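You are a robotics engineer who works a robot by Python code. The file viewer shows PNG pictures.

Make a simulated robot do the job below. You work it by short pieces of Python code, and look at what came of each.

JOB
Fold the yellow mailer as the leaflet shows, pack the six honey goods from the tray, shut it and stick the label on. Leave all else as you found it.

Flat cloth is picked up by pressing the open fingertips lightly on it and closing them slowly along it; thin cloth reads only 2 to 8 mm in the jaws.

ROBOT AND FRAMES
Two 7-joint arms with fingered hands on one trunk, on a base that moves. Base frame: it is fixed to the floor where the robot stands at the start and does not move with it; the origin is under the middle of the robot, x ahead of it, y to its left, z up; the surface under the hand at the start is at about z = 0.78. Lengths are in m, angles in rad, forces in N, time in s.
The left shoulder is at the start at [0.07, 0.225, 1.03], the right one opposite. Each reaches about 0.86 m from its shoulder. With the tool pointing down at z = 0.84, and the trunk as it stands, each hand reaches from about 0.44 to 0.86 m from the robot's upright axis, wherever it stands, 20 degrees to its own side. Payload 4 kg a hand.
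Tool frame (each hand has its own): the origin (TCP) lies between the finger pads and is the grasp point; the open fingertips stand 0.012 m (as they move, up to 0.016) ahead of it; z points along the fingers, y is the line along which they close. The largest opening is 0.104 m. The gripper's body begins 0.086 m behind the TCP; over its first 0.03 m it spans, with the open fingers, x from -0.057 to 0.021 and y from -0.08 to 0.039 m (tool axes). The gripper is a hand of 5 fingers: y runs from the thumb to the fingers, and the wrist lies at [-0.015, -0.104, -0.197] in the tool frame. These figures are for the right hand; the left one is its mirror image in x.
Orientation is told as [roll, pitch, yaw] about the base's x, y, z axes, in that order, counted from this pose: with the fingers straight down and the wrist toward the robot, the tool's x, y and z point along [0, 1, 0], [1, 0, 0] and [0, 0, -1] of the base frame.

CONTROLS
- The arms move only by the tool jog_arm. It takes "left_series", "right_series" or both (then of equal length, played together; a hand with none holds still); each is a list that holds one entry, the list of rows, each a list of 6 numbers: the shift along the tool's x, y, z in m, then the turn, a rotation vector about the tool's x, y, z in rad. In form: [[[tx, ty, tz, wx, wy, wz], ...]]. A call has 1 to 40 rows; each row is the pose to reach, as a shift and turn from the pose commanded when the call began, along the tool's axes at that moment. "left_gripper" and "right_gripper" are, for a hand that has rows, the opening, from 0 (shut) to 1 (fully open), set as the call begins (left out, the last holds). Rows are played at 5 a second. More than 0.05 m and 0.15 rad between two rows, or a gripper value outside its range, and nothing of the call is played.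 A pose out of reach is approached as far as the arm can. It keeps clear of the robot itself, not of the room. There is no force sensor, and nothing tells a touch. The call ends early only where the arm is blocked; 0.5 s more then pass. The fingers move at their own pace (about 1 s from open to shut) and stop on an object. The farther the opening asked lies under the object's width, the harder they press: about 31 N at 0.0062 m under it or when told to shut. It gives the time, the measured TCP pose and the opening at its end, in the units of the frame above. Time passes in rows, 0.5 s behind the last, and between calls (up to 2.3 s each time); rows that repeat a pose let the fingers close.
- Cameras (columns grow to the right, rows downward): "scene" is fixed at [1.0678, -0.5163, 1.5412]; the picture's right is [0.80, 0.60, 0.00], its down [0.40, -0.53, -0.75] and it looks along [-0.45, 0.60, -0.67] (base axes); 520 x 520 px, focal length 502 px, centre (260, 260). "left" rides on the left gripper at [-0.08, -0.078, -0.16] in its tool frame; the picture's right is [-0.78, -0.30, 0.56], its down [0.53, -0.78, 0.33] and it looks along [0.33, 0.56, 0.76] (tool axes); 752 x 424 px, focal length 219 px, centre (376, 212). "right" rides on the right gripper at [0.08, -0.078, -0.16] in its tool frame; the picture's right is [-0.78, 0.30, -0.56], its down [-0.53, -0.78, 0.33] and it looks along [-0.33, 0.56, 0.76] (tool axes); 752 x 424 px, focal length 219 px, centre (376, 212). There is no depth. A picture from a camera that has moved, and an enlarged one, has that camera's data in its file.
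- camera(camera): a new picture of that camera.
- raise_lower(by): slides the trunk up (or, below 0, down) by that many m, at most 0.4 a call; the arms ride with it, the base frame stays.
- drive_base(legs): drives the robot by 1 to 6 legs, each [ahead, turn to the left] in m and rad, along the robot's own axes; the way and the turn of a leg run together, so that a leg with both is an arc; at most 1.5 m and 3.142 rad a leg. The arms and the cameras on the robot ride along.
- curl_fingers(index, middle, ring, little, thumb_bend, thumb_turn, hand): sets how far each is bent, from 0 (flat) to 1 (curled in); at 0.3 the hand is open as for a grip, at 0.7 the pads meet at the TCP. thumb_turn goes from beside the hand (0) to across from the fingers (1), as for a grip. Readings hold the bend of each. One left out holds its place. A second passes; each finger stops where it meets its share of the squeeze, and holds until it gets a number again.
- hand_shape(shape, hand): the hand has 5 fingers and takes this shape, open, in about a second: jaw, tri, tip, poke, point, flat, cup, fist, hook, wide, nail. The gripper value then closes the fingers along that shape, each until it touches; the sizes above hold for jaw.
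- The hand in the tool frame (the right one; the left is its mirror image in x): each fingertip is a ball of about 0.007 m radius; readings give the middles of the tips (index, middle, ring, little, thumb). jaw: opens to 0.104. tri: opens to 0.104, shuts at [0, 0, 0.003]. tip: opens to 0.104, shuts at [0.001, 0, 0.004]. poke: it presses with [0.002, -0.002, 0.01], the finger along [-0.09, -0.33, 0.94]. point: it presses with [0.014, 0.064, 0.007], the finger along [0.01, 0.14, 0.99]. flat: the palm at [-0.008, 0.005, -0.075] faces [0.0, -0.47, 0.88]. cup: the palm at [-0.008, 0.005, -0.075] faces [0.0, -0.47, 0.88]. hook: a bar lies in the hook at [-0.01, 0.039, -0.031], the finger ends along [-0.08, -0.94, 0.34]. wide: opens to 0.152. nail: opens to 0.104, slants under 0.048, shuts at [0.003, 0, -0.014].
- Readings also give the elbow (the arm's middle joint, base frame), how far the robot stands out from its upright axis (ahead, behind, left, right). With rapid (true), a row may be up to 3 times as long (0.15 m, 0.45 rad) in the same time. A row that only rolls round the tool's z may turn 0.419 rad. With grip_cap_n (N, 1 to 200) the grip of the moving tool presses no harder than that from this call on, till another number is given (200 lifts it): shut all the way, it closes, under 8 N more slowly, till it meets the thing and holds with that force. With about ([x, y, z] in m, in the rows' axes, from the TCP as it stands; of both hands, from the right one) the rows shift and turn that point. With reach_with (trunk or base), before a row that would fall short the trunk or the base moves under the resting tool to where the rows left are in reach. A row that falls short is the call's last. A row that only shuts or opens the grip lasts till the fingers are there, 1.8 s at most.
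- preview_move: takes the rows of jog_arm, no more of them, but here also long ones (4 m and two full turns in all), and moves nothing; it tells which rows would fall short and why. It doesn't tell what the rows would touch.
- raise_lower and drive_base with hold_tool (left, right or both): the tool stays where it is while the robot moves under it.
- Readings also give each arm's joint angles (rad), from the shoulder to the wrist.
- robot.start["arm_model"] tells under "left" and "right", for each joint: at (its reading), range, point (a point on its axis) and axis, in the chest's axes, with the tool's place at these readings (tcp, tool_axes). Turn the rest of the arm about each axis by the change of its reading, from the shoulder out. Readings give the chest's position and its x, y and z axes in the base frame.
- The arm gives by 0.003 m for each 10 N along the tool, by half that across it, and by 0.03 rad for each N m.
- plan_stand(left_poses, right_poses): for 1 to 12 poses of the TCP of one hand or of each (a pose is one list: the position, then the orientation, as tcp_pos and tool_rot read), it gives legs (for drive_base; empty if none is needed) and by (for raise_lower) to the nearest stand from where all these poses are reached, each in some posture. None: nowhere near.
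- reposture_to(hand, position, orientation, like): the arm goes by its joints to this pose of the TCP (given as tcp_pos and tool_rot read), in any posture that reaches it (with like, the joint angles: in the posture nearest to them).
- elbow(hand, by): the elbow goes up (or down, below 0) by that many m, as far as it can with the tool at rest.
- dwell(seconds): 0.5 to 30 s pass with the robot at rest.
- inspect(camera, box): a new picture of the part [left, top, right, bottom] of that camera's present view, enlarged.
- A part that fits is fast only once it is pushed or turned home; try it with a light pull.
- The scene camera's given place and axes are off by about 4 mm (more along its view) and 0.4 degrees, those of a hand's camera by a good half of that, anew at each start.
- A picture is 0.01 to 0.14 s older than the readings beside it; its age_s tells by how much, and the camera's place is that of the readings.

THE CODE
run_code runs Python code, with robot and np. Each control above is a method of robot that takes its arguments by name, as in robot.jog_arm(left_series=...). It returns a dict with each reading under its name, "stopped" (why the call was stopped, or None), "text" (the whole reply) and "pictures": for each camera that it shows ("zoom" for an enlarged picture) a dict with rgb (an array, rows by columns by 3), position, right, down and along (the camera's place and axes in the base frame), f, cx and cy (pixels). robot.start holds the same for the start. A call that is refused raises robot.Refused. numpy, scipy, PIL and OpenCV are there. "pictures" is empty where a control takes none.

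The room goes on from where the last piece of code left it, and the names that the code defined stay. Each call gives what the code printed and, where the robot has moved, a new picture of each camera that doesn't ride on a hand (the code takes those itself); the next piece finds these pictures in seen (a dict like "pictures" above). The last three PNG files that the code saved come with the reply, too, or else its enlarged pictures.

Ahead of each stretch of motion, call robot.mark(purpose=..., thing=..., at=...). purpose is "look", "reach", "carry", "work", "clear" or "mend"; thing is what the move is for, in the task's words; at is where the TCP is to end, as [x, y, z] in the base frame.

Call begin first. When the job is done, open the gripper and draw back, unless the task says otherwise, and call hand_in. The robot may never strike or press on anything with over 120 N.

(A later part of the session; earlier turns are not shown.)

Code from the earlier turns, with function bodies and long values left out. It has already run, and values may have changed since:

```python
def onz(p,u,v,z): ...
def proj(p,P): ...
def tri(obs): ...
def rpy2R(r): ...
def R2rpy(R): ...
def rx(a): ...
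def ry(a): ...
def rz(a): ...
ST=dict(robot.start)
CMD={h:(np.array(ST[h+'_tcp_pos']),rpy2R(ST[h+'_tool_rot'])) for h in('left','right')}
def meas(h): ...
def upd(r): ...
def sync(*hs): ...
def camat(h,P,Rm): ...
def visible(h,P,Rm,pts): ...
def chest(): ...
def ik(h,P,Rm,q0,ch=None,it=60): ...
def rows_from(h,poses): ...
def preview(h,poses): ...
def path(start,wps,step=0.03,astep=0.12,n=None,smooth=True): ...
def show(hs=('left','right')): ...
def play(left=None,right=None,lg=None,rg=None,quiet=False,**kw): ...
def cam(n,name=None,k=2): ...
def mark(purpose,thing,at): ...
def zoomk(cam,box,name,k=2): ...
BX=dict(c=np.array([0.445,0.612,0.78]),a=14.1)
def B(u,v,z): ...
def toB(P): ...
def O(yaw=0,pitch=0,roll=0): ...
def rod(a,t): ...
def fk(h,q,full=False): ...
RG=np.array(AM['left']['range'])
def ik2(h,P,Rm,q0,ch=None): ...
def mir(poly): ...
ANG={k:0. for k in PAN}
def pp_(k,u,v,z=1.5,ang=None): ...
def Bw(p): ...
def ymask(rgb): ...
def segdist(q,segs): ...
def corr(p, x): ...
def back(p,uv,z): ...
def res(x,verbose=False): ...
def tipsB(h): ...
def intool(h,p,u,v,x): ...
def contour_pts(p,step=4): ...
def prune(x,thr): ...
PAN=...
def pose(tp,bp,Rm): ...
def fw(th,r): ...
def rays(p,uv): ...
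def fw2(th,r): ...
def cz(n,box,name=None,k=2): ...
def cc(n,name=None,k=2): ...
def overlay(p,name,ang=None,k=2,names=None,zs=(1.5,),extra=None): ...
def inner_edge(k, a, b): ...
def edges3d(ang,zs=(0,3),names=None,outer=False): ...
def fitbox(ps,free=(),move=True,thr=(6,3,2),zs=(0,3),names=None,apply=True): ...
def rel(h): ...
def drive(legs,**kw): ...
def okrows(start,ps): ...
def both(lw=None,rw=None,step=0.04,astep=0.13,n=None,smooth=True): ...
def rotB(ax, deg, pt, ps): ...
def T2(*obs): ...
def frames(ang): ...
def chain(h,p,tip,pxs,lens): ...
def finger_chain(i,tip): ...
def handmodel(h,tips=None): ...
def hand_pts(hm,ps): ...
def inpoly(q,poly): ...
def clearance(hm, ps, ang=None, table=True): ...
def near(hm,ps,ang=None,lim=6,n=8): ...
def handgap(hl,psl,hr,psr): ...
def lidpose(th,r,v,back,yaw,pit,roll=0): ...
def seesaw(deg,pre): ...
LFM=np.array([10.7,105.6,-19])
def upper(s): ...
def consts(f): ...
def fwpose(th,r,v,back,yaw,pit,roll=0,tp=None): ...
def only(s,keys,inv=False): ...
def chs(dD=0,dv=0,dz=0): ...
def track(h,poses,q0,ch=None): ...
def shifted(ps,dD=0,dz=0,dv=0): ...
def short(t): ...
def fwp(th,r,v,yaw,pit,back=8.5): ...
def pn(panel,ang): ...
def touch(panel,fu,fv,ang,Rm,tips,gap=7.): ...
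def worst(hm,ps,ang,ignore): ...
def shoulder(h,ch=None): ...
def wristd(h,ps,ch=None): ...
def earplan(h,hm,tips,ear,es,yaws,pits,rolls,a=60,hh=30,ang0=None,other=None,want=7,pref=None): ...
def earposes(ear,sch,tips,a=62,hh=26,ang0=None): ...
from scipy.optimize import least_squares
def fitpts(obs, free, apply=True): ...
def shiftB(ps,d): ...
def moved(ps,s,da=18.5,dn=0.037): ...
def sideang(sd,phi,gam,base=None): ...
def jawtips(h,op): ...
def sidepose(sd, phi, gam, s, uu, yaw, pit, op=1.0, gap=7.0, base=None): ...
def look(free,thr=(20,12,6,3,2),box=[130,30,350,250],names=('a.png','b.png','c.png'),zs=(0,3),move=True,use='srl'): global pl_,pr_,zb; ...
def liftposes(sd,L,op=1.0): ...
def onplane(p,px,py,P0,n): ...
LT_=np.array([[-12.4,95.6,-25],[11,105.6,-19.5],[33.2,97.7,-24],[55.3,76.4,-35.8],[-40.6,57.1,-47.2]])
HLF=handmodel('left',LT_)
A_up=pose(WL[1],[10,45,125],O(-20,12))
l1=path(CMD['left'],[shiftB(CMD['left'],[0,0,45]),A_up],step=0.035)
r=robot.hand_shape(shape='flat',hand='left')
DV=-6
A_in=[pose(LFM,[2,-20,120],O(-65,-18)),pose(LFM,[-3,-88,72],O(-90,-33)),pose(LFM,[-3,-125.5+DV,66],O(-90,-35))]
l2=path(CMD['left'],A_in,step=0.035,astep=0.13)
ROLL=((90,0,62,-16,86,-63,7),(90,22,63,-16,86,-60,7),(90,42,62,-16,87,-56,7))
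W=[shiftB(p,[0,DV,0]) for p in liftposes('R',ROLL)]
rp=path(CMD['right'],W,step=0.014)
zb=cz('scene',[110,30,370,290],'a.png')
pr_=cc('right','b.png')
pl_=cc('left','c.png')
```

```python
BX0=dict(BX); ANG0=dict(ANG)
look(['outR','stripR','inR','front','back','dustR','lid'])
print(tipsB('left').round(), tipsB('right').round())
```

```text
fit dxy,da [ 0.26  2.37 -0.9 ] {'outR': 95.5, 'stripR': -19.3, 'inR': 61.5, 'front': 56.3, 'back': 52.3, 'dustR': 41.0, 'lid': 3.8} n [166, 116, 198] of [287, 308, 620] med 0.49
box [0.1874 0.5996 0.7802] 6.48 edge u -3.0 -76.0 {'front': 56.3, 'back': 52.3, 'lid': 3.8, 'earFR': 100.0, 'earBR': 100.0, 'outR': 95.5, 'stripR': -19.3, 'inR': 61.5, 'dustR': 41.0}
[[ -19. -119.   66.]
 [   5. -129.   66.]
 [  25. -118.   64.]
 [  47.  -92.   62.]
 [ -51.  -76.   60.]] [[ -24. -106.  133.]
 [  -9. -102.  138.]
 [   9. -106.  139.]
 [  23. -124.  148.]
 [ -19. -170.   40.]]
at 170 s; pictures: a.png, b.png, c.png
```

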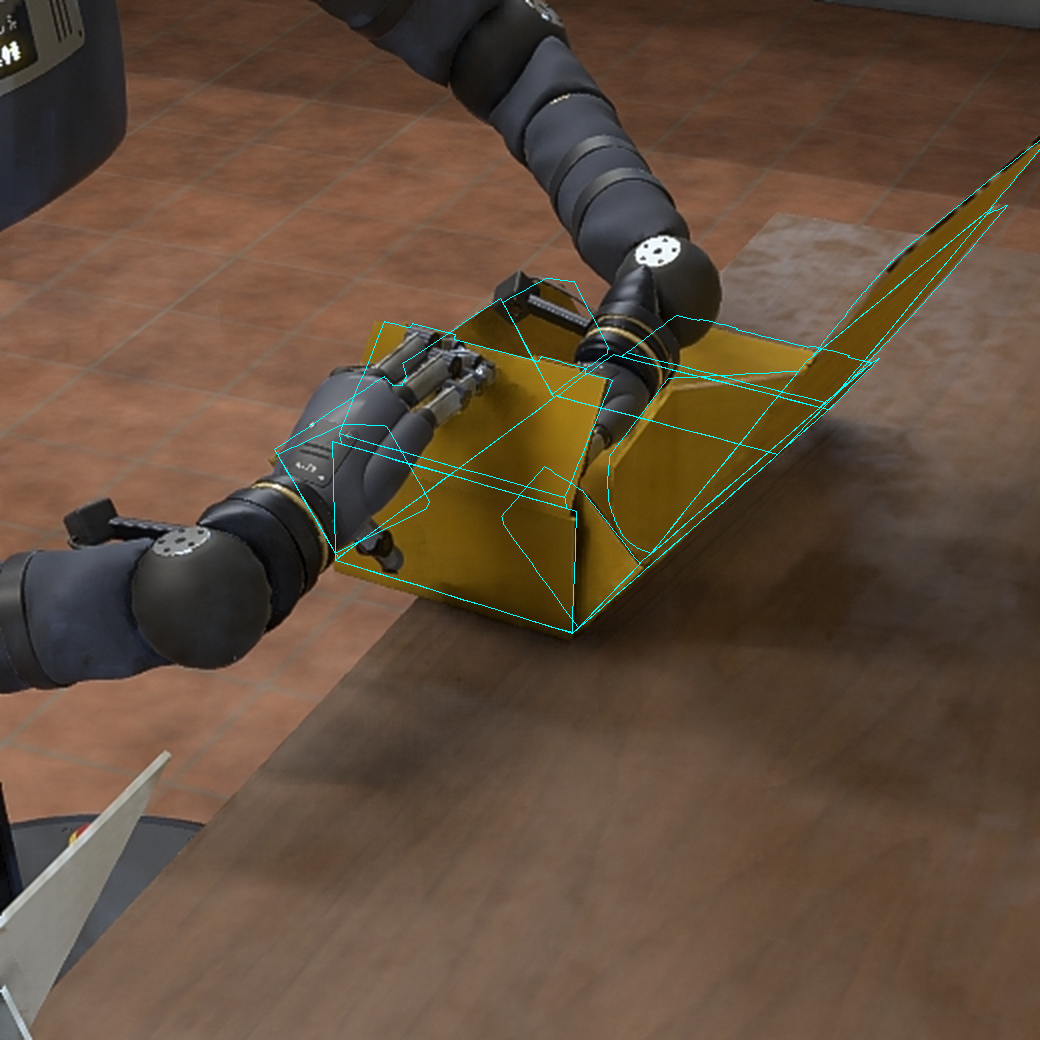

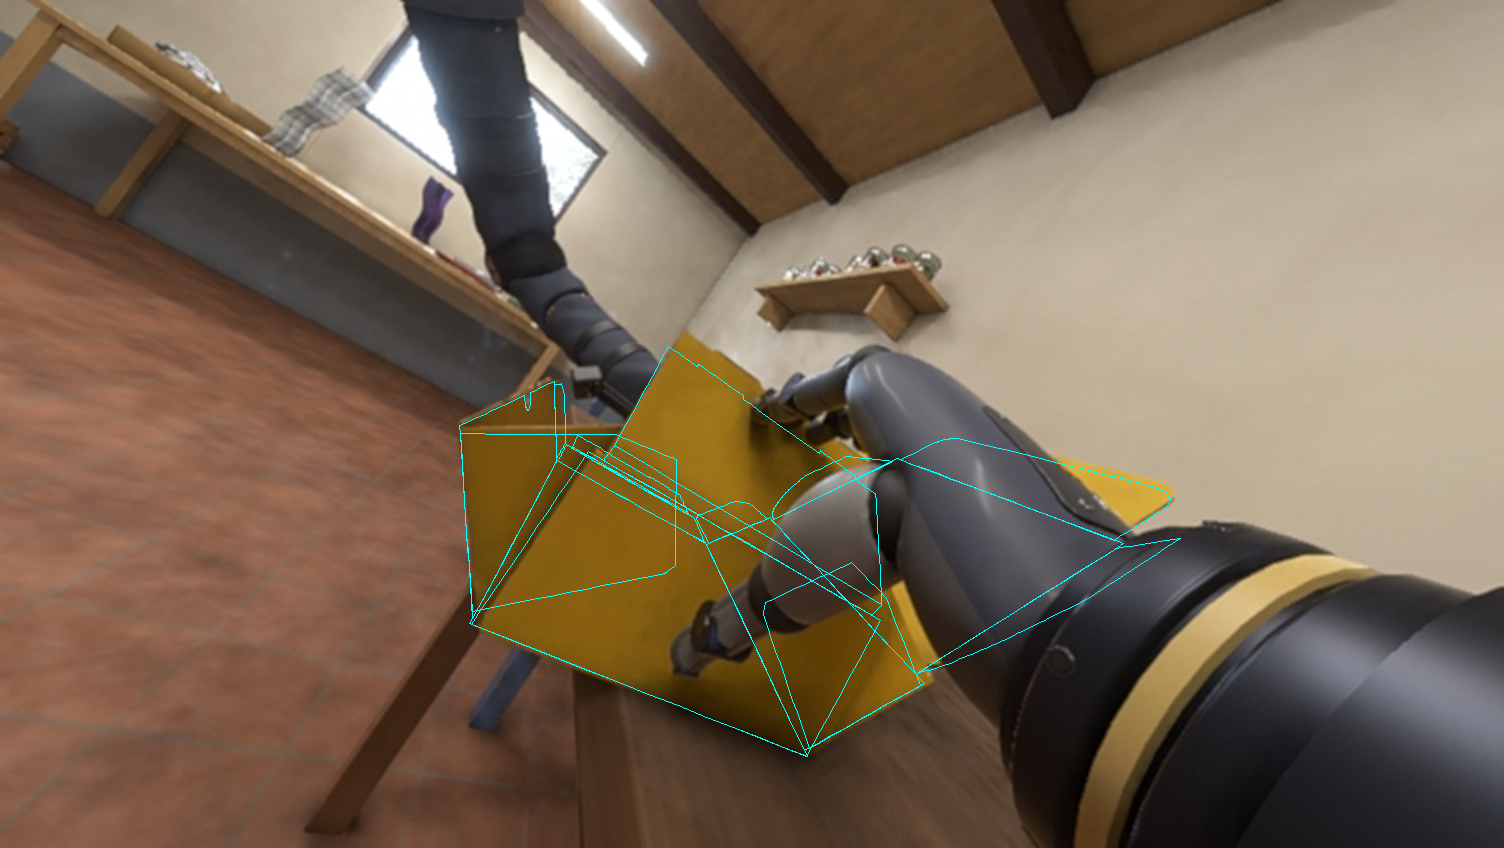

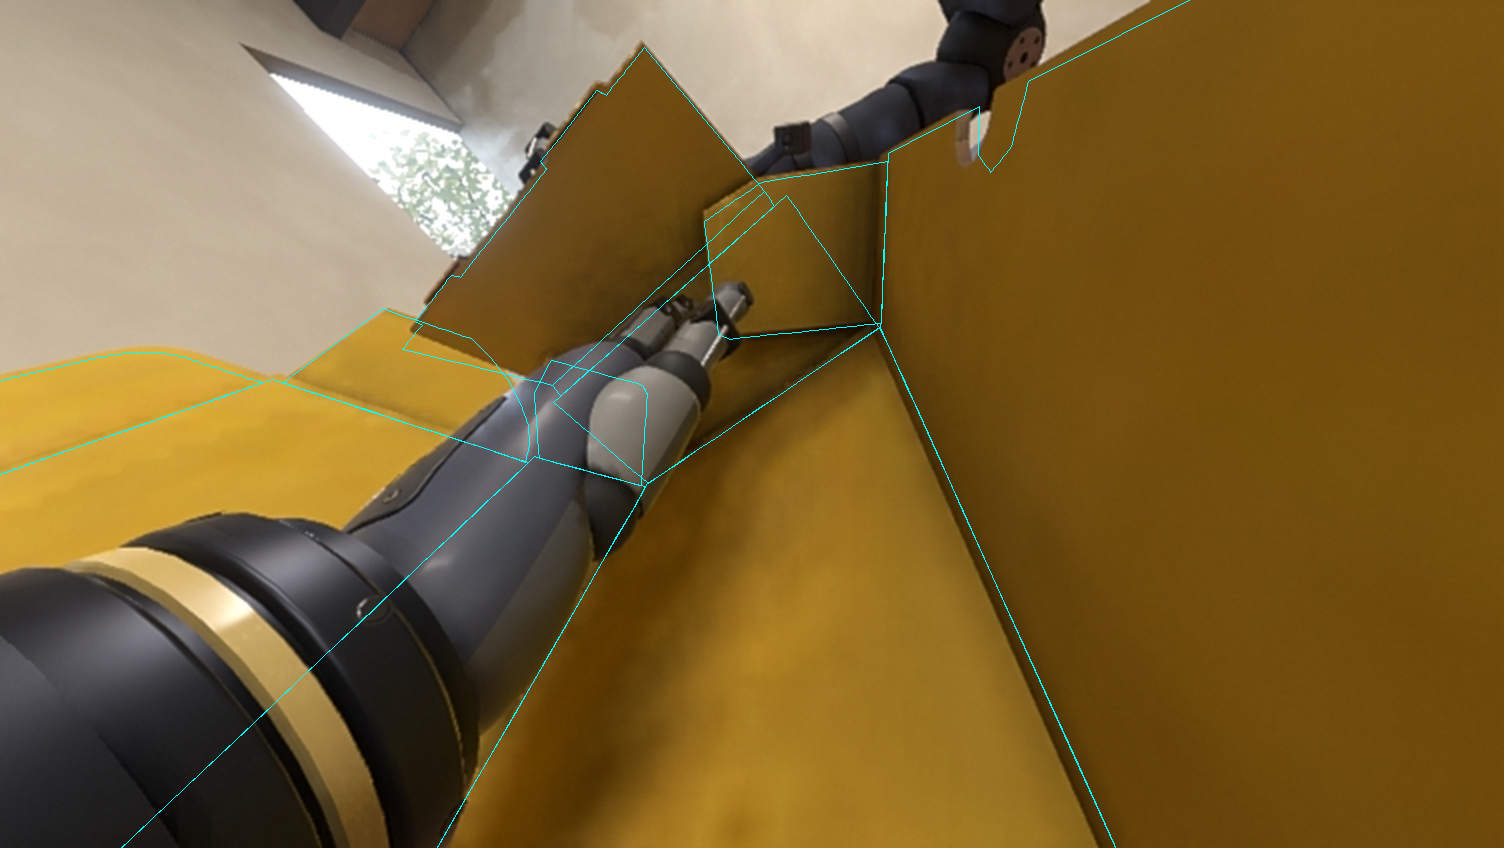

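```python
print({k:(v[0],v[1],v[2]) for k,v in PAN.items()})
print(PAN['outR'][3],PAN['inR'][3],PAN['earFR'][3],PAN['front'][3])
def fitp(obs,free,move=True,apply=True,prior=None):
    c0=BX['c'].copy();a0=BX['a']
    def res(x):
        an=dict(ANG)
        for k,val in zip(free,x[3:]):
            if k[:3]=='gam': an['strip'+k[3]]=val*.55; an['in'+k[3]]=val*.45
            else: an[k]=val
        o=[]
        for p,k,fu,fv,z,px,py in obs:
            W=c0+np.array([x[0],x[1],0])/1000+rz(a0+x[2])@pp_(k,fu,fv,z,an)/1000
            q=proj(p,W); d=(W-p['position'])@p['along']/p['f']*1000/2
            o+=[(q[0]*2-px)*d,(q[1]*2-py)*d]
        o+=list(np.array(x[:3])*(0.01 if move else 100))
        res.an=an
        return np.array(o)
    x0=[0,0,0]+[ANG['strip'+k[3]]+ANG['in'+k[3]] if k[:3]=='gam' else ANG[k] for k in free]
    s=least_squares(res,x0,loss='soft_l1',f_scale=2.); r=res(s.x)
    print(np.round(s.x[:3],1),dict(zip(free,np.round(s.x[3:],1))),np.round(r[:-3].reshape(-1,2),1).tolist())
    if apply:
        BX['c']=c0+np.array([s.x[0],s.x[1],0])/1000;BX['a']=a0+s.x[2];ANG.update(res.an)
BX.update(BX0); ANG.update(ANG0)
obs=[(pr_,'outR',-88,-134,0,481,630),(pr_,'outR',-88,-212,0,597,450),(pr_,'inR',-80,-295,0,686,331),(pr_,'outR',88,-134,0,817,757),(pr_,'front',-164,-131,0,460,427),
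(pl_,'inR',-80,-295,1.5,641,42),(pl_,'inR',80,-295,3,411,331),(pl_,'front',-164,-129.5,3,879,160),(pl_,'base',-86,-129.5,3,868,325),
(zb,'outR',88,-134,0,572,636),(zb,'outR',88,-212,0,576,512),(zb,'inR',80,-295,0,613,378),(zb,'inR',-80,-295,0,376,322),(zb,'outR',-88,-134,0,334,568)]
fitp(obs,['outR','gamR','front','tilt','roll'],apply=False)
fitp(obs,['outR','stripR','inR','front'],apply=False)
fitp(obs,['outR','gamR','front'],apply=True)
for p,n in zip((zb,pr_,pl_),('a.png','b.png','c.png')): overlay(p,n)
print(tipsB('left').round(), tipsB('right').round())
```

```text
{'base': (None, None, None), 'front': ('base', (-87.843, 0.0), (-1, 0)), 'back': ('base', (87.843, 0.0), (1, 0)), 'lid': ('back', (163.84199999999998, 0.0), (1, 0)), 'tuck': ('lid', (332.61899999999997, 0.0), (1, 0)), 'earFR': ('front', (0.0, -130.7775), (0, -1)), 'earBR': ('back', (0.0, -130.7775), (0, -1)), 'outR': ('base', (0.0, -134.232), (0, -1)), 'stripR': ('outR', (0.0, -212.20499999999998), (0, -1)), 'inR': ('stripR', (0.0, -220.101), (0, -1)), 'dustR': ('lid', (0.0, -123.375), (0, -1)), 'earFL': ('front', (0.0, 130.7775), (0, 1)), 'earBL': ('back', (0.0, 130.7775), (0, 1)), 'outL': ('base', (0.0, 134.232), (0, 1)), 'stripL': ('outL', (0.0, 212.20499999999998), (0, 1)), 'inL': ('stripL', (0.0, 220.101), (0, 1)), 'dustL': ('lid', (0.0, 123.375), (0, 1))}
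[(-87.34949999999999, -134.232), (-87.34949999999999, -212.20499999999998), (87.34949999999999, -212.20499999999998), (87.34949999999999, -134.232)] [(-80.4405, -220.101), (-80.4405, -294.6195), (-62.181, -294.6195), (-61.194, -297.5805), (-30.597, -297.5805), (-29.61, -294.6195), (29.61, -294.6195), (30.597, -297.5805), (61.194, -297.5805), (62.181, -294.6195), (80.4405, -294.6195), (80.4405, -220.101)] [(-90.804, -130.7775), (-90.804, -207.27), (-93.765, -212.20499999999998), (-145.089, -212.20499999999998), (-157.92, -185.556), (-160.881, -130.7775)] [(-87.843, -130.7775), (-163.84199999999998, -130.7775), (-163.84199999999998, -10.857), (-155.946, -7.896), (-152.98499999999999, 0.0), (-155.946, 7.896), (-163.84199999999998, 10.857), (-163.84199999999998, 130.7775), (-87.843, 130.7775)]
[ 1.4 -0.6  0.2] {'outR': np.float64(88.5), 'gamR': np.float64(43.7), 'front': np.float64(55.4), 'tilt': np.float64(0.1), 'roll': np.float64(0.5)} [[-1.7, 0.9], [-0.2, 3.1], [-0.3, 2.4], [0.1, 1.3], [-0.5, 0.2], [-1.2, 0.7], [-3.0, 1.8], [-0.8, -2.4], [-0.4, 1.2], [2.0, -1.6], [-2.2, 2.8], [-4.3, -2.2], [-0.8, -2.6], [-0.5, -3.3]]
[ 2.   1.  -0.5] {'outR': np.float64(95.3), 'stripR': np.float64(-42.0), 'inR': np.float64(75.2), 'front': np.float64(56.4)} [[-3.1, 0.9], [-1.9, 2.5], [-0.2, 2.4], [-2.1, 2.8], [-0.0, 1.3], [-0.9, 1.0], [-0.6, 1.3], [-0.1, -0.9], [1.8, 3.3], [1.5, 0.2], [1.8, 1.4], [-5.8, -0.7], [-1.4, -2.0], [0.4, -2.7]]
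[1.1 0.8 0.1] {'outR': np.float64(89.9), 'gamR': np.float64(39.9), 'front': np.float64(56.2)} [[-2.9, 1.7], [-1.6, 4.3], [-0.2, 2.3], [-2.2, 2.3], [-0.3, 1.7], [-1.3, 0.5], [-2.7, 1.8], [-0.4, -0.5], [1.4, 3.3], [2.4, 0.0], [-1.0, 4.1], [-4.5, -1.9], [-0.9, -2.6], [0.3, -2.0]]
[[ -21. -117.   66.]
 [   2. -127.   66.]
 [  23. -116.   64.]
 [  45.  -91.   62.]
 [ -53.  -73.   60.]] [[ -27. -104.  133.]
 [ -11. -100.  138.]
 [   6. -105.  139.]
 [  20. -123.  148.]
 [ -23. -168.   40.]]
at 170 s; pictures: a.png, b.png, c.png
```

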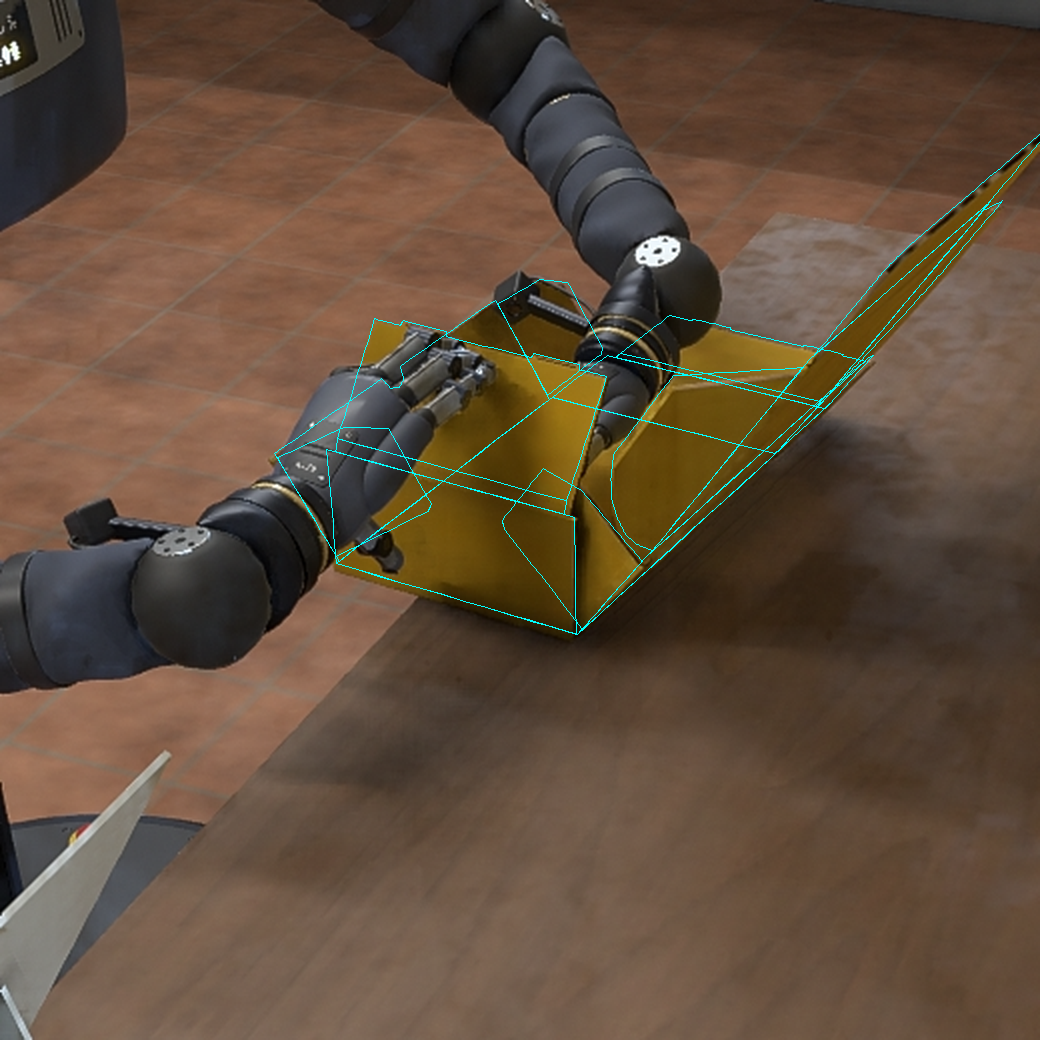

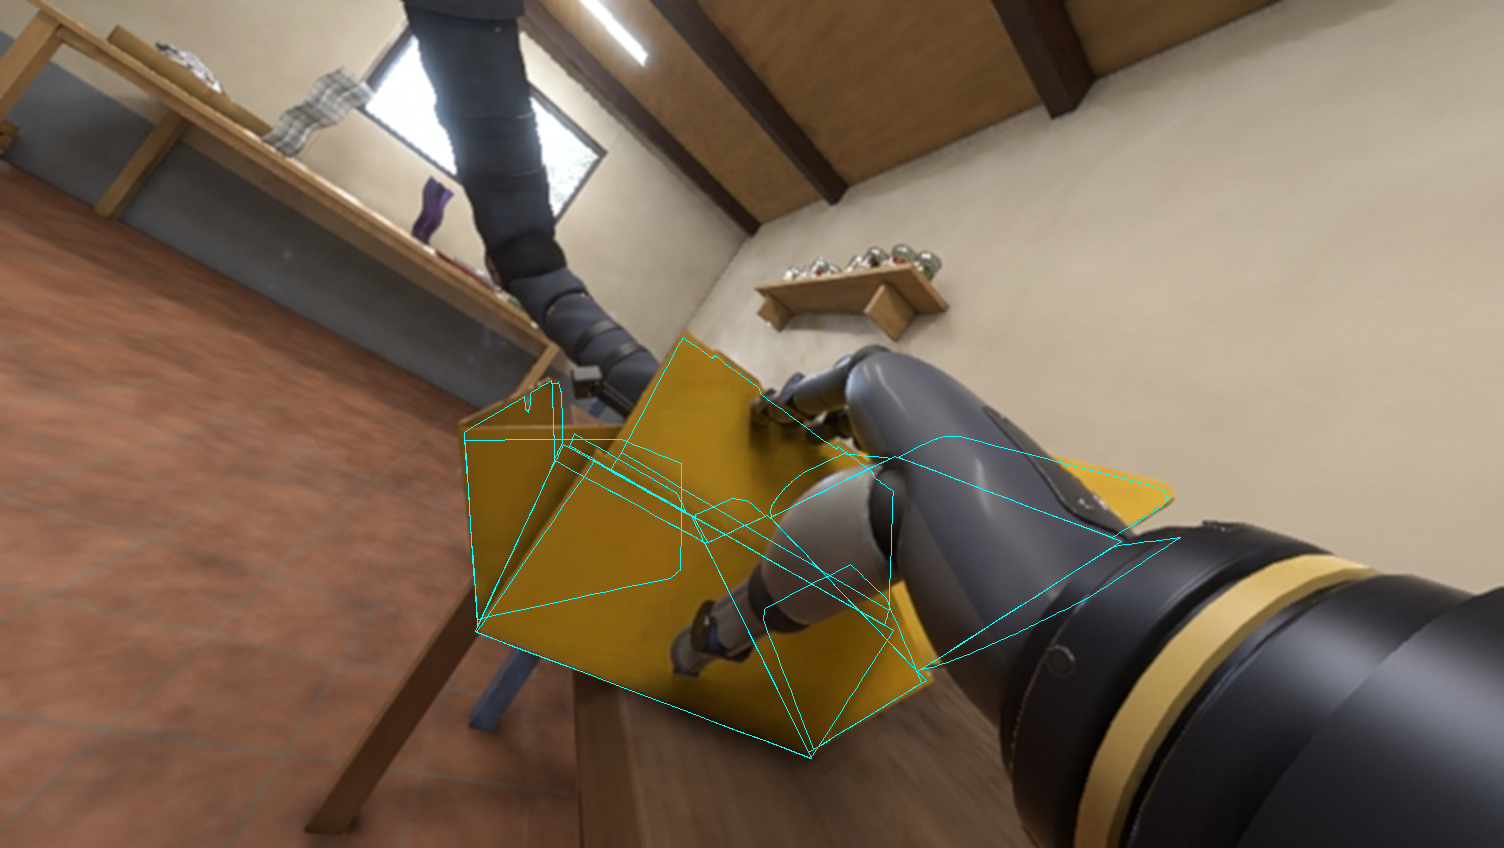

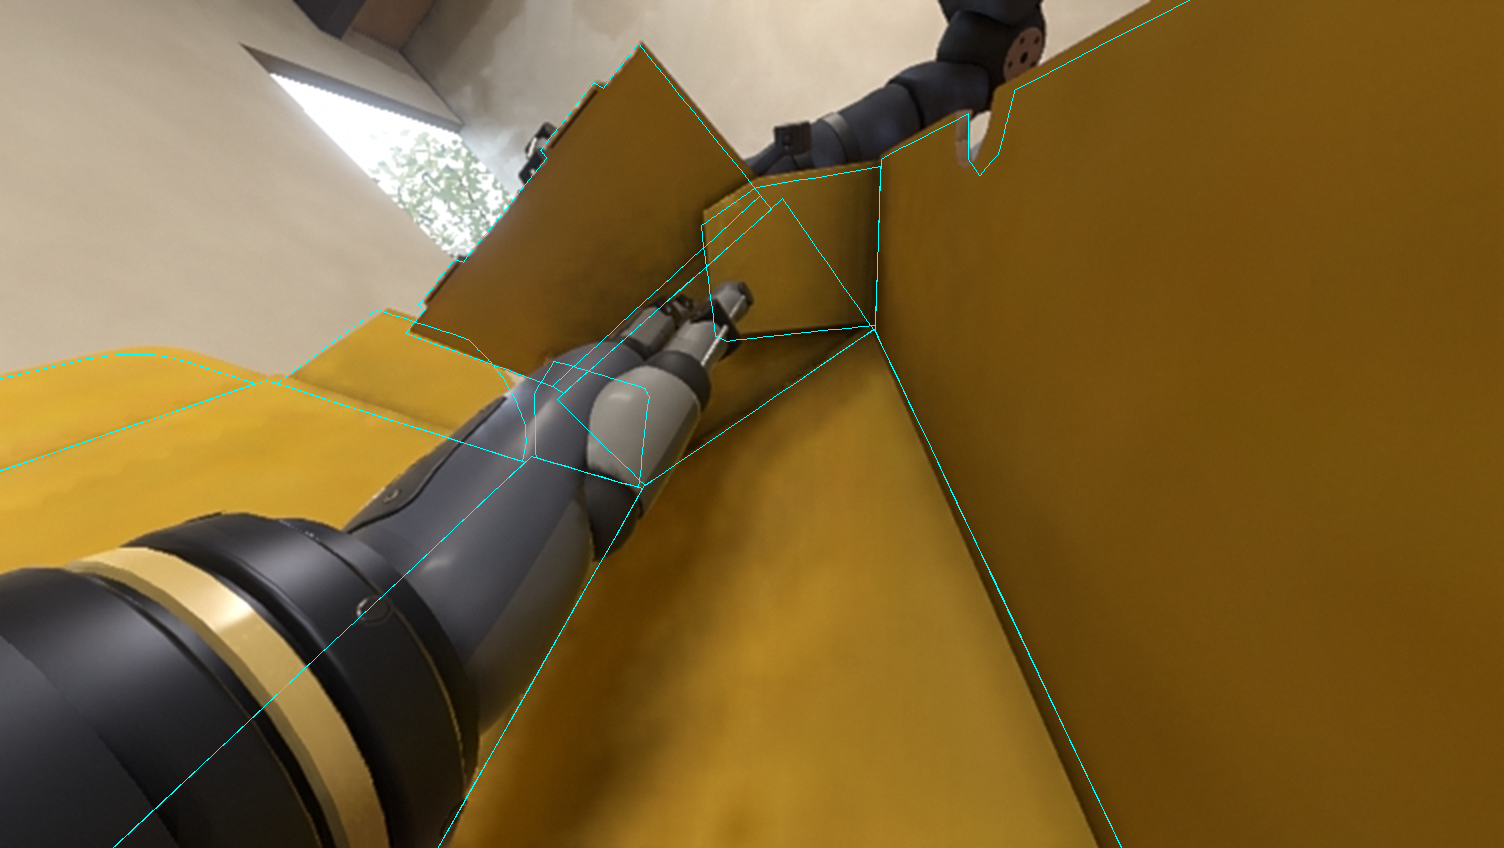

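```python
z1=cz('right',[270,190,350,260],'a.png',k=1); z2=cz('scene',[235,115,275,155],'b.png',k=2); z3=cz('left',[320,50,460,190],'c.png',k=1)
```

```text
at 170 s; pictures: a.png, b.png, c.png
```

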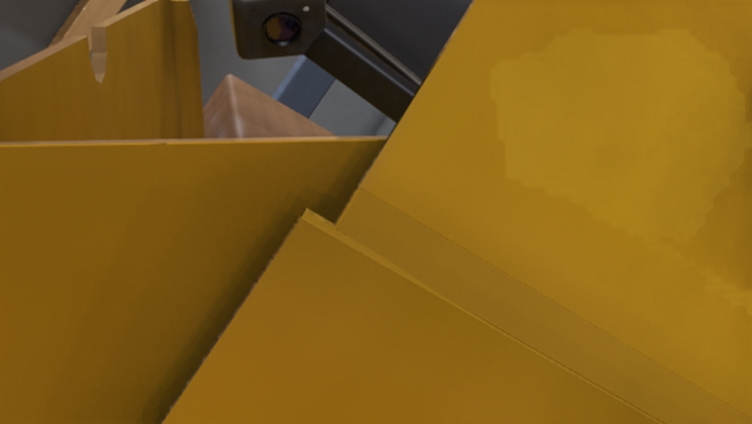

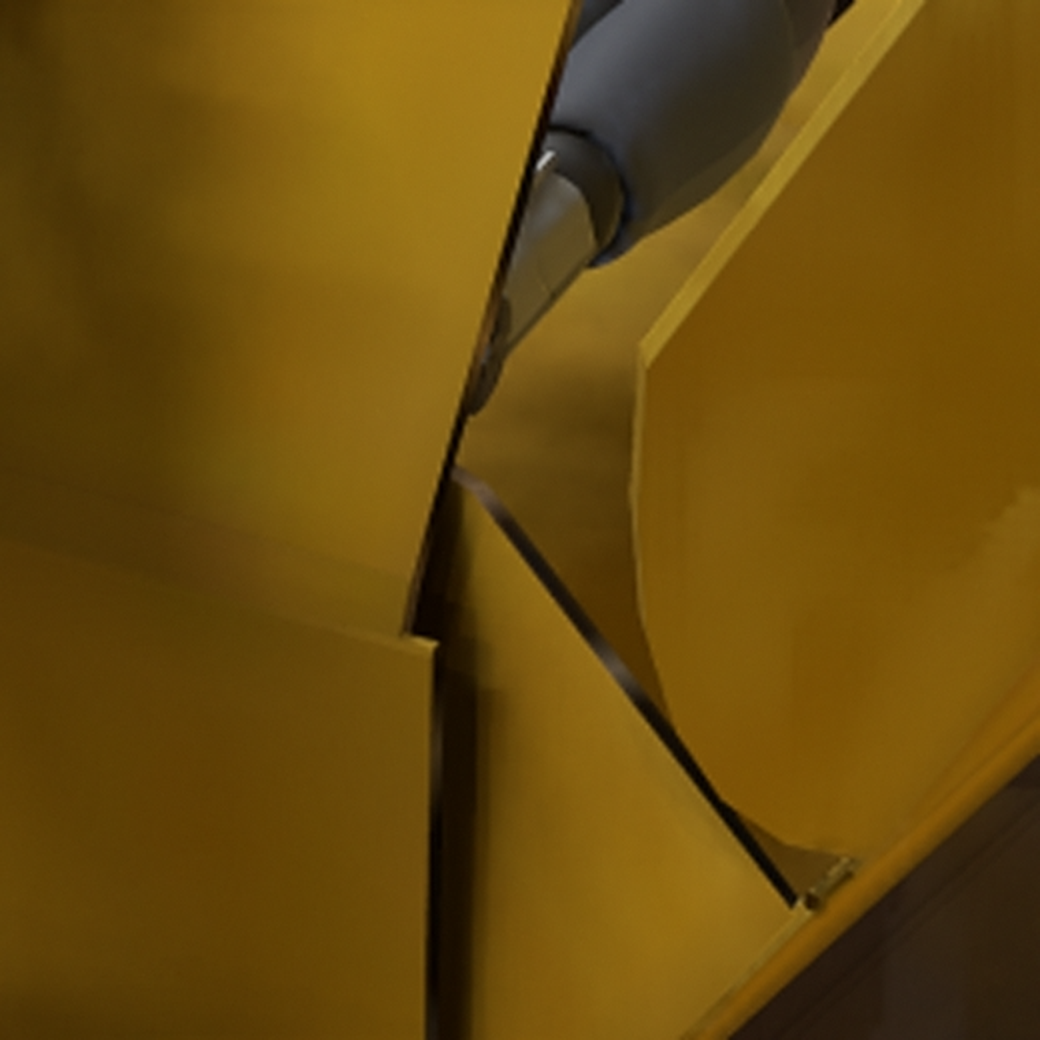

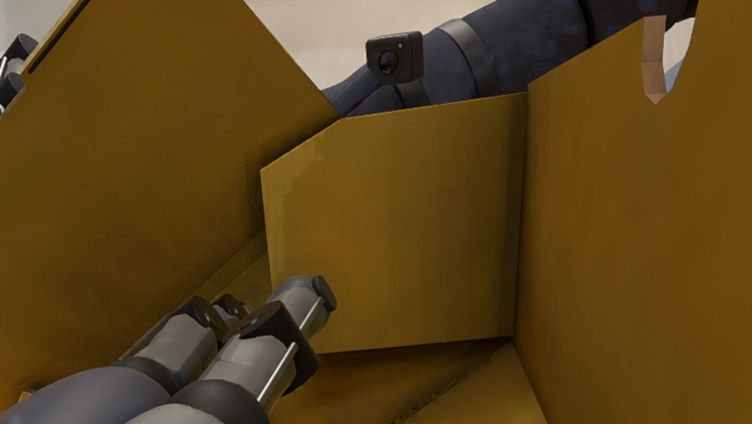

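```python
def sideang(sd,phi,gam,base=None):
    an=dict(base or ANG); an['out'+sd]=phi; g1=min(gam*0.92,92); an['strip'+sd]=g1; an['in'+sd]=gam-g1; return an
ANG.update(sideang('R',90,40))
def jawmodel(h,op): return handmodel(h,jawtips(h,op))
def rollpose(sd,phi,gam,s,uu,zt,tg=9.,gap=8.,base=None,dyaw=0):
    h='right' if sd=='R' else 'left'; sv=-1 if sd=='R' else 1
    an=sideang(sd,phi,gam,base)
    F=np.array(pp_('in'+sd,uu,sv*(220.1+s),-gap,an)); T=np.array(pp_('out'+sd,uu,sv*(134.2+zt),-tg,an))
    d=F-T; L=np.hypot(d[1],d[2]); op=min(1,(L-15)/104); pit=-np.degrees(np.arctan2(d[2],abs(d[1])))
    return pose(jawtips(h,op)[1],F,O(-sv*90+dyaw,pit)),an,op,pit
for g,s,zt in [(55,55,25),(70,50,30),(75,45,30),(90,45,35),(110,45,40),(130,45,40),(150,45,40),(170,45,36),(178,45,33)]:
    ps,an,op,pit=rollpose('R',90,g,s,-8,zt); an.update(front=90 if g>72 else 56,back=90 if g>72 else 54,earFR=90 if g>72 else 112,earBR=90 if g>72 else 112)
    print(g,s,round(op,2),round(pit),near(jawmodel('right',op),ps,an,lim=7), track('right',[ps],ST['right_joint_angles'] if 'right_joint_angles' in ST else ST['right_joints'])[0][1])
print(ST.keys())
```

```text
Traceback (most recent call last):
  File "code139", line 13, in <module>
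    print(g,s,round(op,2),round(pit),near(jawmodel('right',op),ps,an,lim=7), track('right',[ps],ST['right_joint_angles'] if 'right_joint_angles' in ST else ST['right_joints'])[0][1])
                                                                                                                                                            ~~^^^^^^^^^^^^^^^^
KeyError: 'right_joints'
at 170 s; pictures: none, as the robot has not moved
```

```python
Q=lambda h: np.array(ST[h+'_joint angles'])
for g,s,zt in [(55,55,25),(70,50,30),(75,45,30),(90,45,35),(110,45,40),(130,45,40),(150,45,40),(170,45,36),(178,45,33)]:
    ps,an,op,pit=rollpose('R',90,g,s,-8,zt); an.update(front=90 if g>72 else 56,back=90 if g>72 else 54,earFR=90 if g>72 else 112,earBR=90 if g>72 else 112)
    t=track('right',[ps],Q('right'))[0]
    print(g,s,round(op,2),round(pit),near(jawmodel('right',op),ps,an,lim=7), round(t[1],4),t[0].round(2),round(wristd('right',ps)))
psB,anB,opB,_=rollpose('R',90,72,48,-8,30); HB=jawmodel('right',opB)
print(RG.T)
for yaw,pit in [(-70,0),(-50,-10),(-50,10),(-30,0),(-30,15),(0,15),(20,15),(-10,0)]:
    o=[]
    for th in (56,92):
        an=dict(anB,front=th); 
        ps,i=touch('front',-(87.8+(62 if th<60 else 55)),-70,an,O(yaw,pit),LT_[:4])
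        t=track('left',[ps],Q('left'))[0]
        o.append('%d i%d e%.3f wd%d %s | %s | %s'%(th,i,t[1],wristd('left',ps),t[0].round(1),near(HLF,ps,an,lim=3,n=4),handgap(HLF,ps,HB,psB)))
    print(yaw,pit,'\n  '+'\n  '.join(o))
```

```text
55 55 0.94 -60 middleD-inR:1o indexD-inR:2o thumbD-outR:3o ringD-inR:5o 0.0001 [ 0.32  0.85 -0.73  1.75 -0.46  0.88  1.3 ] 442
70 50 0.81 -52 middleD-inR:1o indexD-inR:2o thumbD-outR:3o ringD-inR:5o 0.0001 [ 0.34  0.86 -0.71  1.82 -0.68  0.81  1.51] 425
75 45 0.75 -51 middleD-inR:1o indexD-inR:2o thumbD-outR:3o palm-dustR:3i ringD-inR:5o thumbD-earFR:6o 0.0 [ 0.38  0.89 -0.77  1.82 -0.65  0.78  1.49] 425
90 45 0.65 -40 middleD-inR:1o indexD-inR:2o thumbD-outR:3o palm-dustR:4i ringD-inR:5o thumbD-earFR:6o 0.0001 [ 0.5   0.93 -0.86  1.9  -0.9   0.71  1.77] 406
110 45 0.54 -26 middleD-inR:1o indexD-inR:2o thumbD-outR:2o ringD-inR:4o palm-dustR:6i thumbD-earFR:6o 0.0 [ 0.87  0.99 -1.23  1.97 -1.15  0.61  2.14] 386
130 45 0.44 -15 middleD-inR:1o indexD-inR:2o thumbD-outR:2o ringD-inR:4o thumbD-earFR:5o 0.0001 [ 0.79  0.9  -1.05  2.   -1.53  0.85  2.48] 379
150 45 0.33 -4 middleD-inR:1o indexD-inR:1o thumbD-outR:2o ringD-inR:4o thumbD-earFR:5o 0.0001 [ 0.79  0.79 -0.99  2.01 -1.74  1.11  2.66] 377
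170 45 0.2 2 middleD-inR:1o indexD-inR:1o thumbD-outR:1o ringD-inR:3o thumbD-earFR:5o littleD-inR:6o wrist-dustR:7i 0.0001 [ 0.82  0.76 -1.    2.01 -1.8   1.21  2.71] 378
178 45 0.14 0 middleD-inR:1o indexD-inR:1o thumbD-outR:2o ringD-inR:2o littleD-inR:4o thumbD-earFR:5o indexD-earFR:7i 0.0001 [ 0.8   0.78 -1.    2.01 -1.78  1.17  2.68] 378
[[-1.1519 -0.4014 -2.5656  0.0349 -2.8623 -2.0071 -3.002 ]
 [ 2.9671  2.5656  2.5656  2.5133  2.8623  2.0071  3.002 ]]
-70 0 
  56 i3 e0.008 wd236 [ 0.5  0.8 -1.2  2.5  0.8 -1.2  0.1] | littleM-front:-7o littleD-front:-7o | (102, 'littleM', 'indexD')
  92 i3 e0.000 wd259 [ 0.7  0.8 -1.3  2.4  0.8 -1.1  0.2] | littleD-front:-0o littleM-front:3o | (68, 'littleM', 'indexD')
-50 -10 
  56 i3 e0.020 wd225 [-0.1  0.6 -0.9  2.5  0.2 -1.1  0.1] | littleM-front:-4o littleD-front:-4o ringM-front:2o ringD-front:2o | (105, 'littleM', 'indexD')
  92 i3 e0.006 wd239 [ 0.2  0.7 -1.1  2.5  0.3 -1.1  0.3] | littleD-front:-0o ringD-front:2o | (70, 'littleM', 'indexD')
-50 10 
  56 i3 e0.018 wd225 [ 1.   0.5 -1.7  2.5  0.6 -1.5  0.9] | littleM-front:-8o littleD-front:-8o ringM-front:2o | (101, 'littleM', 'indexD')
  92 i3 e0.000 wd246 [ 1.2  0.5 -1.7  2.5  0.7 -1.4  1. ] | littleD-front:-0o littleM-front:2o | (66, 'littleM', 'indexD')
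-30 0 
  56 i3 e0.012 wd233 [-0.2  0.2 -1.   2.5  2.8  1.6 -2.9] | littleM-front:-6o littleD-front:-6o ringM-front:-5o ringD-front:-5o | (95, 'middleD', 'thumbD')
  92 i2 e0.027 wd217 [ 0.6  0.5 -1.4  2.5  0.2 -1.7  1. ] | ringD-front:-0o | (70, 'ringM', 'indexD')
-30 15 
  56 i3 e0.000 wd250 [ 1.4  0.2 -1.9  2.5  0.8 -1.5  1.7] | littleM-front:-9o littleD-front:-9o ringM-front:-6o ringD-front:-3o | (100, 'littleM', 'indexD')
  92 i2 e0.002 wd243 [ 1.5  0.3 -1.9  2.5  0.9 -1.4  1.6] | ringD-front:-0o ringM-front:2o | (65, 'ringM', 'indexD')
0 15 
  56 i1 e0.000 wd250 [-0.4 -0.3 -1.   2.5  2.3  2.  -3. ] | middleM-front:-6o middleD-front:-6o ringD-front:-2o indexD-front:-0o | (102, 'middleM', 'indexD')
  92 i1 e0.011 wd267 [-0.3 -0.4 -0.9  2.4  2.3  2.  -3. ] | middleD-front:-0o | (67, 'middleM', 'indexD')
20 15 
  56 i0 e0.000 wd280 [-0.4 -0.4 -1.   2.4  2.1  2.  -2.6] | indexM-front:-8o indexD-front:-8o middleM-front:-3o middleD-front:-3o | (100, 'indexM', 'indexD')
  92 i1 e0.025 wd314 [-0.3 -0.4 -1.   2.3  2.2  2.  -2.5] | middleD-front:-0o indexD-front:0o indexM-front:2o | (61, 'indexM', 'indexD')
-10 0 
  56 i1 e0.021 wd222 [-0.3  0.1 -1.1  2.5  2.4  1.7 -2.7] | middleM-front:-2o middleD-front:-2o ringD-front:-2o ringM-front:1o | (107, 'middleD', 'indexD')
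  92 i1 e0.012 wd232 [-0.2  0.  -1.   2.5  2.6  1.8 -2.7] | middleD-front:-0o | (72, 'middleM', 'indexD')
at 170 s; pictures: none, as the robot has not moved
```

```python
HJL=jawmodel('left',1.0); JL=jawtips('left',1.0)
for yaw,pit,rol,v in [(-90,0,0,-90),(-80,0,0,-90),(-90,-15,0,-90),(-75,-10,0,-90),(-100,0,0,-90),(-90,0,10,-90),(-90,0,-10,-90)]:
    o=[]
    for th in (56,92):
        an=dict(anB,front=th); t_=np.radians(th)
        E=np.array([-87.8-76*np.cos(t_)-9,v,3+76*np.sin(t_)-16])
        ps=pose(JL[3],E,O(yaw,pit,rol))
        t=track('left',[ps],Q('left'))[0]
        o.append('%d e%.3f wd%d %s | %s | %s'%(th,t[1],wristd('left',ps),t[0].round(1),near(HJL,ps,an,lim=5,n=4),handgap(HJL,ps,HB,psB)))
    print(yaw,pit,rol,'\n  '+'\n  '.join(o))
# lid hook
for yaw,pit,v in [(-20,-10,-70),(-25,-20,-70),(-10,-10,-50),(-30,0,-70)]:
    o=[]
    for th in (54,72,92):
        an=dict(anB,front=88,back=th,lid=2); E=np.array(pp_('tuck',404.6,v,0,an))+[10,0,-16]
        ps=pose(JL[1],E,O(yaw,pit)); t=track('left',[ps],Q('left'))[0]
        o.append('%d %s e%.3f wd%d %s | %s | %s'%(th,E.round(),t[1],wristd('left',ps),t[0].round(1),near(HJL,ps,an,lim=5,n=4),handgap(HJL,ps,HB,psB)))
    print(yaw,pit,'\n  '+'\n  '.join(o))
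print(PAN['tuck'][3],PAN['dustR'][3])
```

```text
-90 0 0 
  56 e0.000 wd280 [ 0.9  0.8 -1.3  2.4  1.1 -1.1 -0.2] | littleM-front:-1o littleD-front:-1o | (97, 'palm', 'indexD')
  92 e0.000 wd316 [ 1.   0.7 -1.3  2.2  1.3 -1.1 -0.3] | littleM-front:-1o littleD-front:-1o littleP-inR:2o littleM-inR:2o | (51, 'littleP', 'indexD')
-80 0 0 
  56 e0.000 wd259 [ 0.8  0.7 -1.4  2.4  0.9 -1.1  0.1] | littleM-front:-1o littleD-front:-1o | (99, 'littleP', 'indexD')
  92 e0.000 wd293 [ 0.9  0.7 -1.3  2.3  1.1 -1.1 -0. ] | littleM-front:-1o littleD-front:-1o littleP-inR:3o littleM-inR:3o | (53, 'littleP', 'indexD')
-90 -15 0 
  56 e0.000 wd298 [ 0.5  0.8 -1.1  2.3  1.3 -0.9 -0.6] | littleM-front:-1o littleD-front:-1o | (99, 'littleP', 'indexD')
  92 e0.000 wd330 [ 0.6  0.8 -1.1  2.2  1.4 -0.9 -0.6] | littleM-front:-1o littleD-front:-1o littleP-inR:0o littleM-inR:2i | (53, 'littleP', 'indexD')
-75 -10 0 
  56 e0.000 wd254 [ 0.5  0.8 -1.2  2.5  0.8 -1.  -0. ] | littleM-front:-1o littleD-front:-1o | (102, 'littleP', 'indexD')
  92 e0.000 wd283 [ 0.7  0.8 -1.2  2.4  1.  -1.  -0.1] | littleM-front:-1o littleD-front:-1o littleP-inR:5i littleM-inR:5i | (55, 'littleP', 'indexD')
-100 0 0 
  56 e0.000 wd305 [ 0.9  0.7 -1.4  2.3  1.3 -1.1 -0.5] | littleM-front:-1o littleD-front:-1o | (90, 'palm', 'indexD')
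  92 e0.000 wd341 [ 1.   0.7 -1.3  2.1  1.5 -1.1 -0.6] | littleM-front:-1o littleD-front:-1o littleP-inR:1o littleM-inR:1o | (49, 'littleP', 'indexD')
-90 0 10 
  56 e0.000 wd258 [ 0.8  0.8 -1.3  2.4  0.9 -1.1 -0.2] | littleM-front:2o littleD-front:2o | (105, 'littleP', 'indexD')
  92 e0.000 wd291 [ 0.9  0.7 -1.3  2.3  1.  -1.1 -0.3] | littleD-front:-0o littleM-front:2o | (58, 'littleP', 'indexD')
-90 0 -10 
  56 e0.000 wd307 [ 0.9  0.7 -1.4  2.3  1.4 -1.1 -0.2] | littleM-front:-4o littleD-front:-4o | (86, 'palm', 'indexD')
  92 e0.000 wd344 [ 1.   0.7 -1.3  2.1  1.5 -1.1 -0.3] | littleP-inR:-4o littleM-inR:-4o littleM-front:-4o littleD-front:-4o | (44, 'littleP', 'indexD')
-20 -10 
  54 [278. -70. 246.] e0.000 wd529 [ 1.6  0.2 -1.4  1.3  1.  -1.1  0.7] | indexM-tuck:-7i indexD-tuck:-7i middleM-tuck:4o middleD-tuck:4o | (166, 'thumbD', 'littleM')
  72 [189. -70. 289.] e0.000 wd452 [ 1.7  0.4 -1.5  1.7  1.1 -1.2  0.9] | indexM-tuck:-6i indexD-tuck:-6i middleM-tuck:4o middleD-tuck:4o | (144, 'thumbD', 'littleP')
  92 [ 80. -70. 302.] e0.000 wd358 [ 1.9  0.5 -1.5  2.1  1.2 -1.3  1.2] | indexD-tuck:-8o indexM-tuck:-6i middleD-tuck:2o middleM-tuck:4o | (142, 'thumbD', 'middleP')
-25 -20 
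  54 [278. -70. 246.] e0.000 wd502 [ 1.4  0.3 -1.3  1.5  0.8 -1.   0.6] | indexD-tuck:-6o indexM-tuck:-4i middleM-tuck:1o middleD-tuck:1o | (166, 'thumbD', 'littleM')
  72 [189. -70. 289.] e0.000 wd421 [ 1.6  0.5 -1.3  1.8  0.9 -1.1  0.9] | indexD-tuck:-8o indexM-tuck:-3i middleM-tuck:1o middleD-tuck:1o | (135, 'thumbD', 'littleM')
  92 [ 80. -70. 302.] e0.000 wd322 [ 1.7  0.6 -1.4  2.2  0.9 -1.2  1.2] | indexD-tuck:-7i indexM-tuck:-3i middleM-tuck:1o middleD-tuck:1o | (128, 'thumbD', 'middleP')
-10 -10 
  54 [278. -50. 246.] e0.000 wd523 [ 1.6  0.2 -1.4  1.4  1.  -1.2  0.9] | indexM-tuck:-9i indexD-tuck:-9i middleM-tuck:4o middleD-tuck:4o | (163, 'thumbD', 'littleM')
  72 [189. -50. 289.] e0.000 wd447 [ 1.8  0.4 -1.5  1.7  1.1 -1.3  1.2] | indexM-tuck:-8i indexD-tuck:-8i middleM-tuck:4o middleD-tuck:4o | (142, 'thumbD', 'littleP')
  92 [ 80. -50. 302.] e0.000 wd355 [ 2.   0.5 -1.6  2.1  1.2 -1.4  1.4] | indexM-tuck:-8i indexD-tuck:-8i middleD-tuck:2o middleM-tuck:4o | (143, 'thumbD', 'middleP')
-30 0 
  54 [278. -70. 246.] e0.000 wd571 [ 1.6  0.2 -1.4  1.1  1.4 -1.2  0.3] | indexM-tuck:-6i indexD-tuck:-6i | (190, 'thumbD', 'littleM')
  72 [189. -70. 289.] e0.000 wd496 [ 1.8  0.3 -1.4  1.5  1.4 -1.2  0.6] | indexD-tuck:-7o indexM-tuck:-6i | (173, 'thumbD', 'littleP')
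  92 [ 80. -70. 302.] e0.000 wd401 [ 1.9  0.5 -1.5  1.9  1.5 -1.3  0.9] | indexD-tuck:-9i indexM-tuck:-6i middleD-tuck:2o | (154, 'indexD', 'littleP')
[(332.61899999999997, -117.453), (382.956, -117.453), (393.813, -114.492), (401.709, -106.596), (404.3739, -95.739), (404.3739, 95.739), (401.709, 106.596), (393.813, 114.492), (382.956, 117.453), (332.61899999999997, 117.453)] [(165.816, -123.375), (168.777, -135.219), (175.1925, -147.063), (187.53, -159.894), (201.34799999999998, -171.738), (218.127, -182.1015), (237.3735, -191.478), (301.5285, -191.478), (325.71, -123.375)]
at 170 s; pictures: none, as the robot has not moved
```

```python
def curO(h):
    return CMD[h]
opB=0.8; tB=jawtips('right',opB)
def rp(g,s,uu,pit,phi=90,gap=8,op=None):
    an=sideang('R',phi,g); return pose(jawtips('right',op or opB)[1],pp_('inR',uu,-(220.1+s),-gap,an),O(90,pit))
Rw=[rp(52,57,-11,-56),rp(63,52,-11,-54),rp(72,48,-11,-52)]
Rr=path(CMD['right'],Rw,n=6)
A0=CMD['left']
Lw=[shiftB(A0,[0,45,0]),pose(LT_[1],[-8,-35,76],O(-90,-30)),pose(LT_[1],[-40,-25,125],O(-90,-15)),pose(LT_[1],[-75,-45,150],O(-90,-5,6))]
Lr=[A0]*3+path(A0,Lw,step=0.035)
gs=list(np.linspace(40,72,7)[1:])
for i,ps in enumerate(Lr):
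    g=gs[min(i,5)]; de=np.interp(g,[40,65,75],[10,20,28]); an=sideang('R',90,g); an.update(earFR=90+de,earBR=90+de)
    print(i,round(g),toB(ps[0]).round(),near(HLF,ps,an,lim=8,n=4),handgap(HLF,ps,HB,Rr[min(i,5)]),round(wristd('left',ps)))
print(near(HJL,Lr[-1],an,lim=30),handgap(HJL,Lr[-1],HB,Rr[-1]))
print(toB(Rr[-1][0]+tB@Rr[-1][1].T/1000).round())
print(okrows(CMD['left'],Lr),okrows(CMD['right'],Rr),short(preview('left',Lr)),short(preview('right',Rr)))
```

```text
0 45 [-12. -55. -10.] middleD-outR:-4i ringD-earBR:3o indexD-earFR:3o middleD-stripR:5i (24, 'indexD', 'thumbD') 482
1 51 [-12. -55. -10.] middleD-outR:-4i indexD-earFR:4o ringD-earBR:5o middleD-stripR:5i (19, 'indexD', 'thumbD') 482
2 56 [-12. -55. -10.] middleD-outR:-4i middleD-stripR:5i indexD-earFR:6o ringD-outR:6i (17, 'indexD', 'thumbD') 482
3 61 [-12. -24. -10.] camera-earFL:7i (31, 'middleM', 'middleD') 484
4 67 [-13.   8.  -8.]  (35, 'middleD', 'middleD') 485
5 72 [-17.  39.   2.]  (41, 'middleD', 'middleD') 480
6 72 [-25.  55.  18.]  (45, 'middleD', 'middleD') 461
7 72 [-36.  66.  47.]  (46, 'middleD', 'indexD') 431
8 72 [-50.  72.  77.]  (50, 'middleD', 'indexD') 402
9 72 [-66.  69. 100.]  (55, 'middleD', 'indexD') 365
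10 72 [-84.  58. 120.]  (60, 'ringD', 'indexD') 327
 (78, 'ringD', 'indexD')
[[ -28.  -85.  107.]
 [ -11.  -84.  107.]
 [   6.  -87.  110.]
 [  21. -102.  119.]
 [ -22. -146.   30.]]
True True every row is in reach every row is in reach
at 170 s; pictures: scene
```

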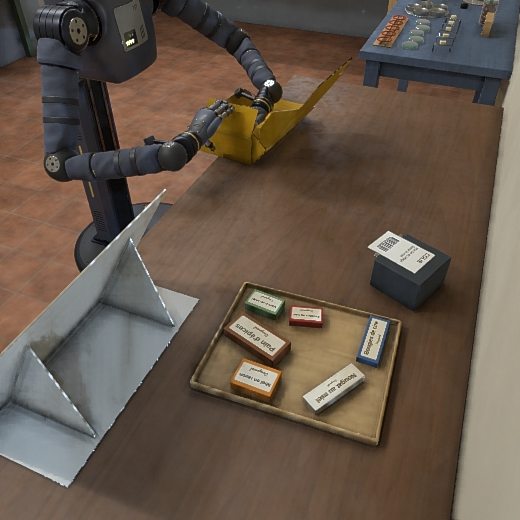

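```python
Lw=[shiftB(A0,[8,45,2]),pose(LT_[1],[0,-35,80],O(-90,-30)),pose(LT_[1],[-35,-25,128],O(-90,-15)),pose(LT_[1],[-75,-45,150],O(-90,-5,6))]
Lr=[A0]*3+path(A0,Lw,step=0.035)
mark('work','yellow mailer right inner wall',Rr[-1][0])
play(left=Lr,right=Rr,rg=opB)
upd(robot.hand_shape(shape='jaw',hand='left'))
ANG.update(sideang('R',90,72)); ANG.update(earFR=112,earBR=112)
zb=cz('scene',[130,30,350,250]); pr_=cc('right'); pl_=cc('left')
for p,n in zip((zb,pr_,pl_),('a.png','b.png','c.png')): overlay(p,n)
print(tipsB('left').round(), tipsB('right').round())
```

```text
left tcp [0.096  0.6473 0.9008] rpy [  5.8  -5.  -82.2] err mm [-1.5  2.3  0.3] deg [-0.1  0.1  0.3] gap 0.096 q [ 1.19  1.04 -1.28  2.2   1.75 -0.99 -0.69]
right tcp [0.1826 0.4793 0.8511] rpy [ -0.3 -52.1  97.9] err mm [0.9 0.5 0.2] deg [ 0.1 -0.2  0.2] gap 0.0849 q [ 0.11  0.51 -0.23  1.81 -1.15  1.14  1.8 ]
[[-91.   1. 123.]
 [-74.  -3. 124.]
 [-58.  -6. 132.]
 [-43.   5. 150.]
 [-95. 112. 111.]] [[ -27.  -83.  108.]
 [ -10.  -83.  107.]
 [   7.  -86.  110.]
 [  22.  -99.  118.]
 [ -20. -145.   31.]]
at 173 s; pictures: scene, a.png, b.png, c.png
```

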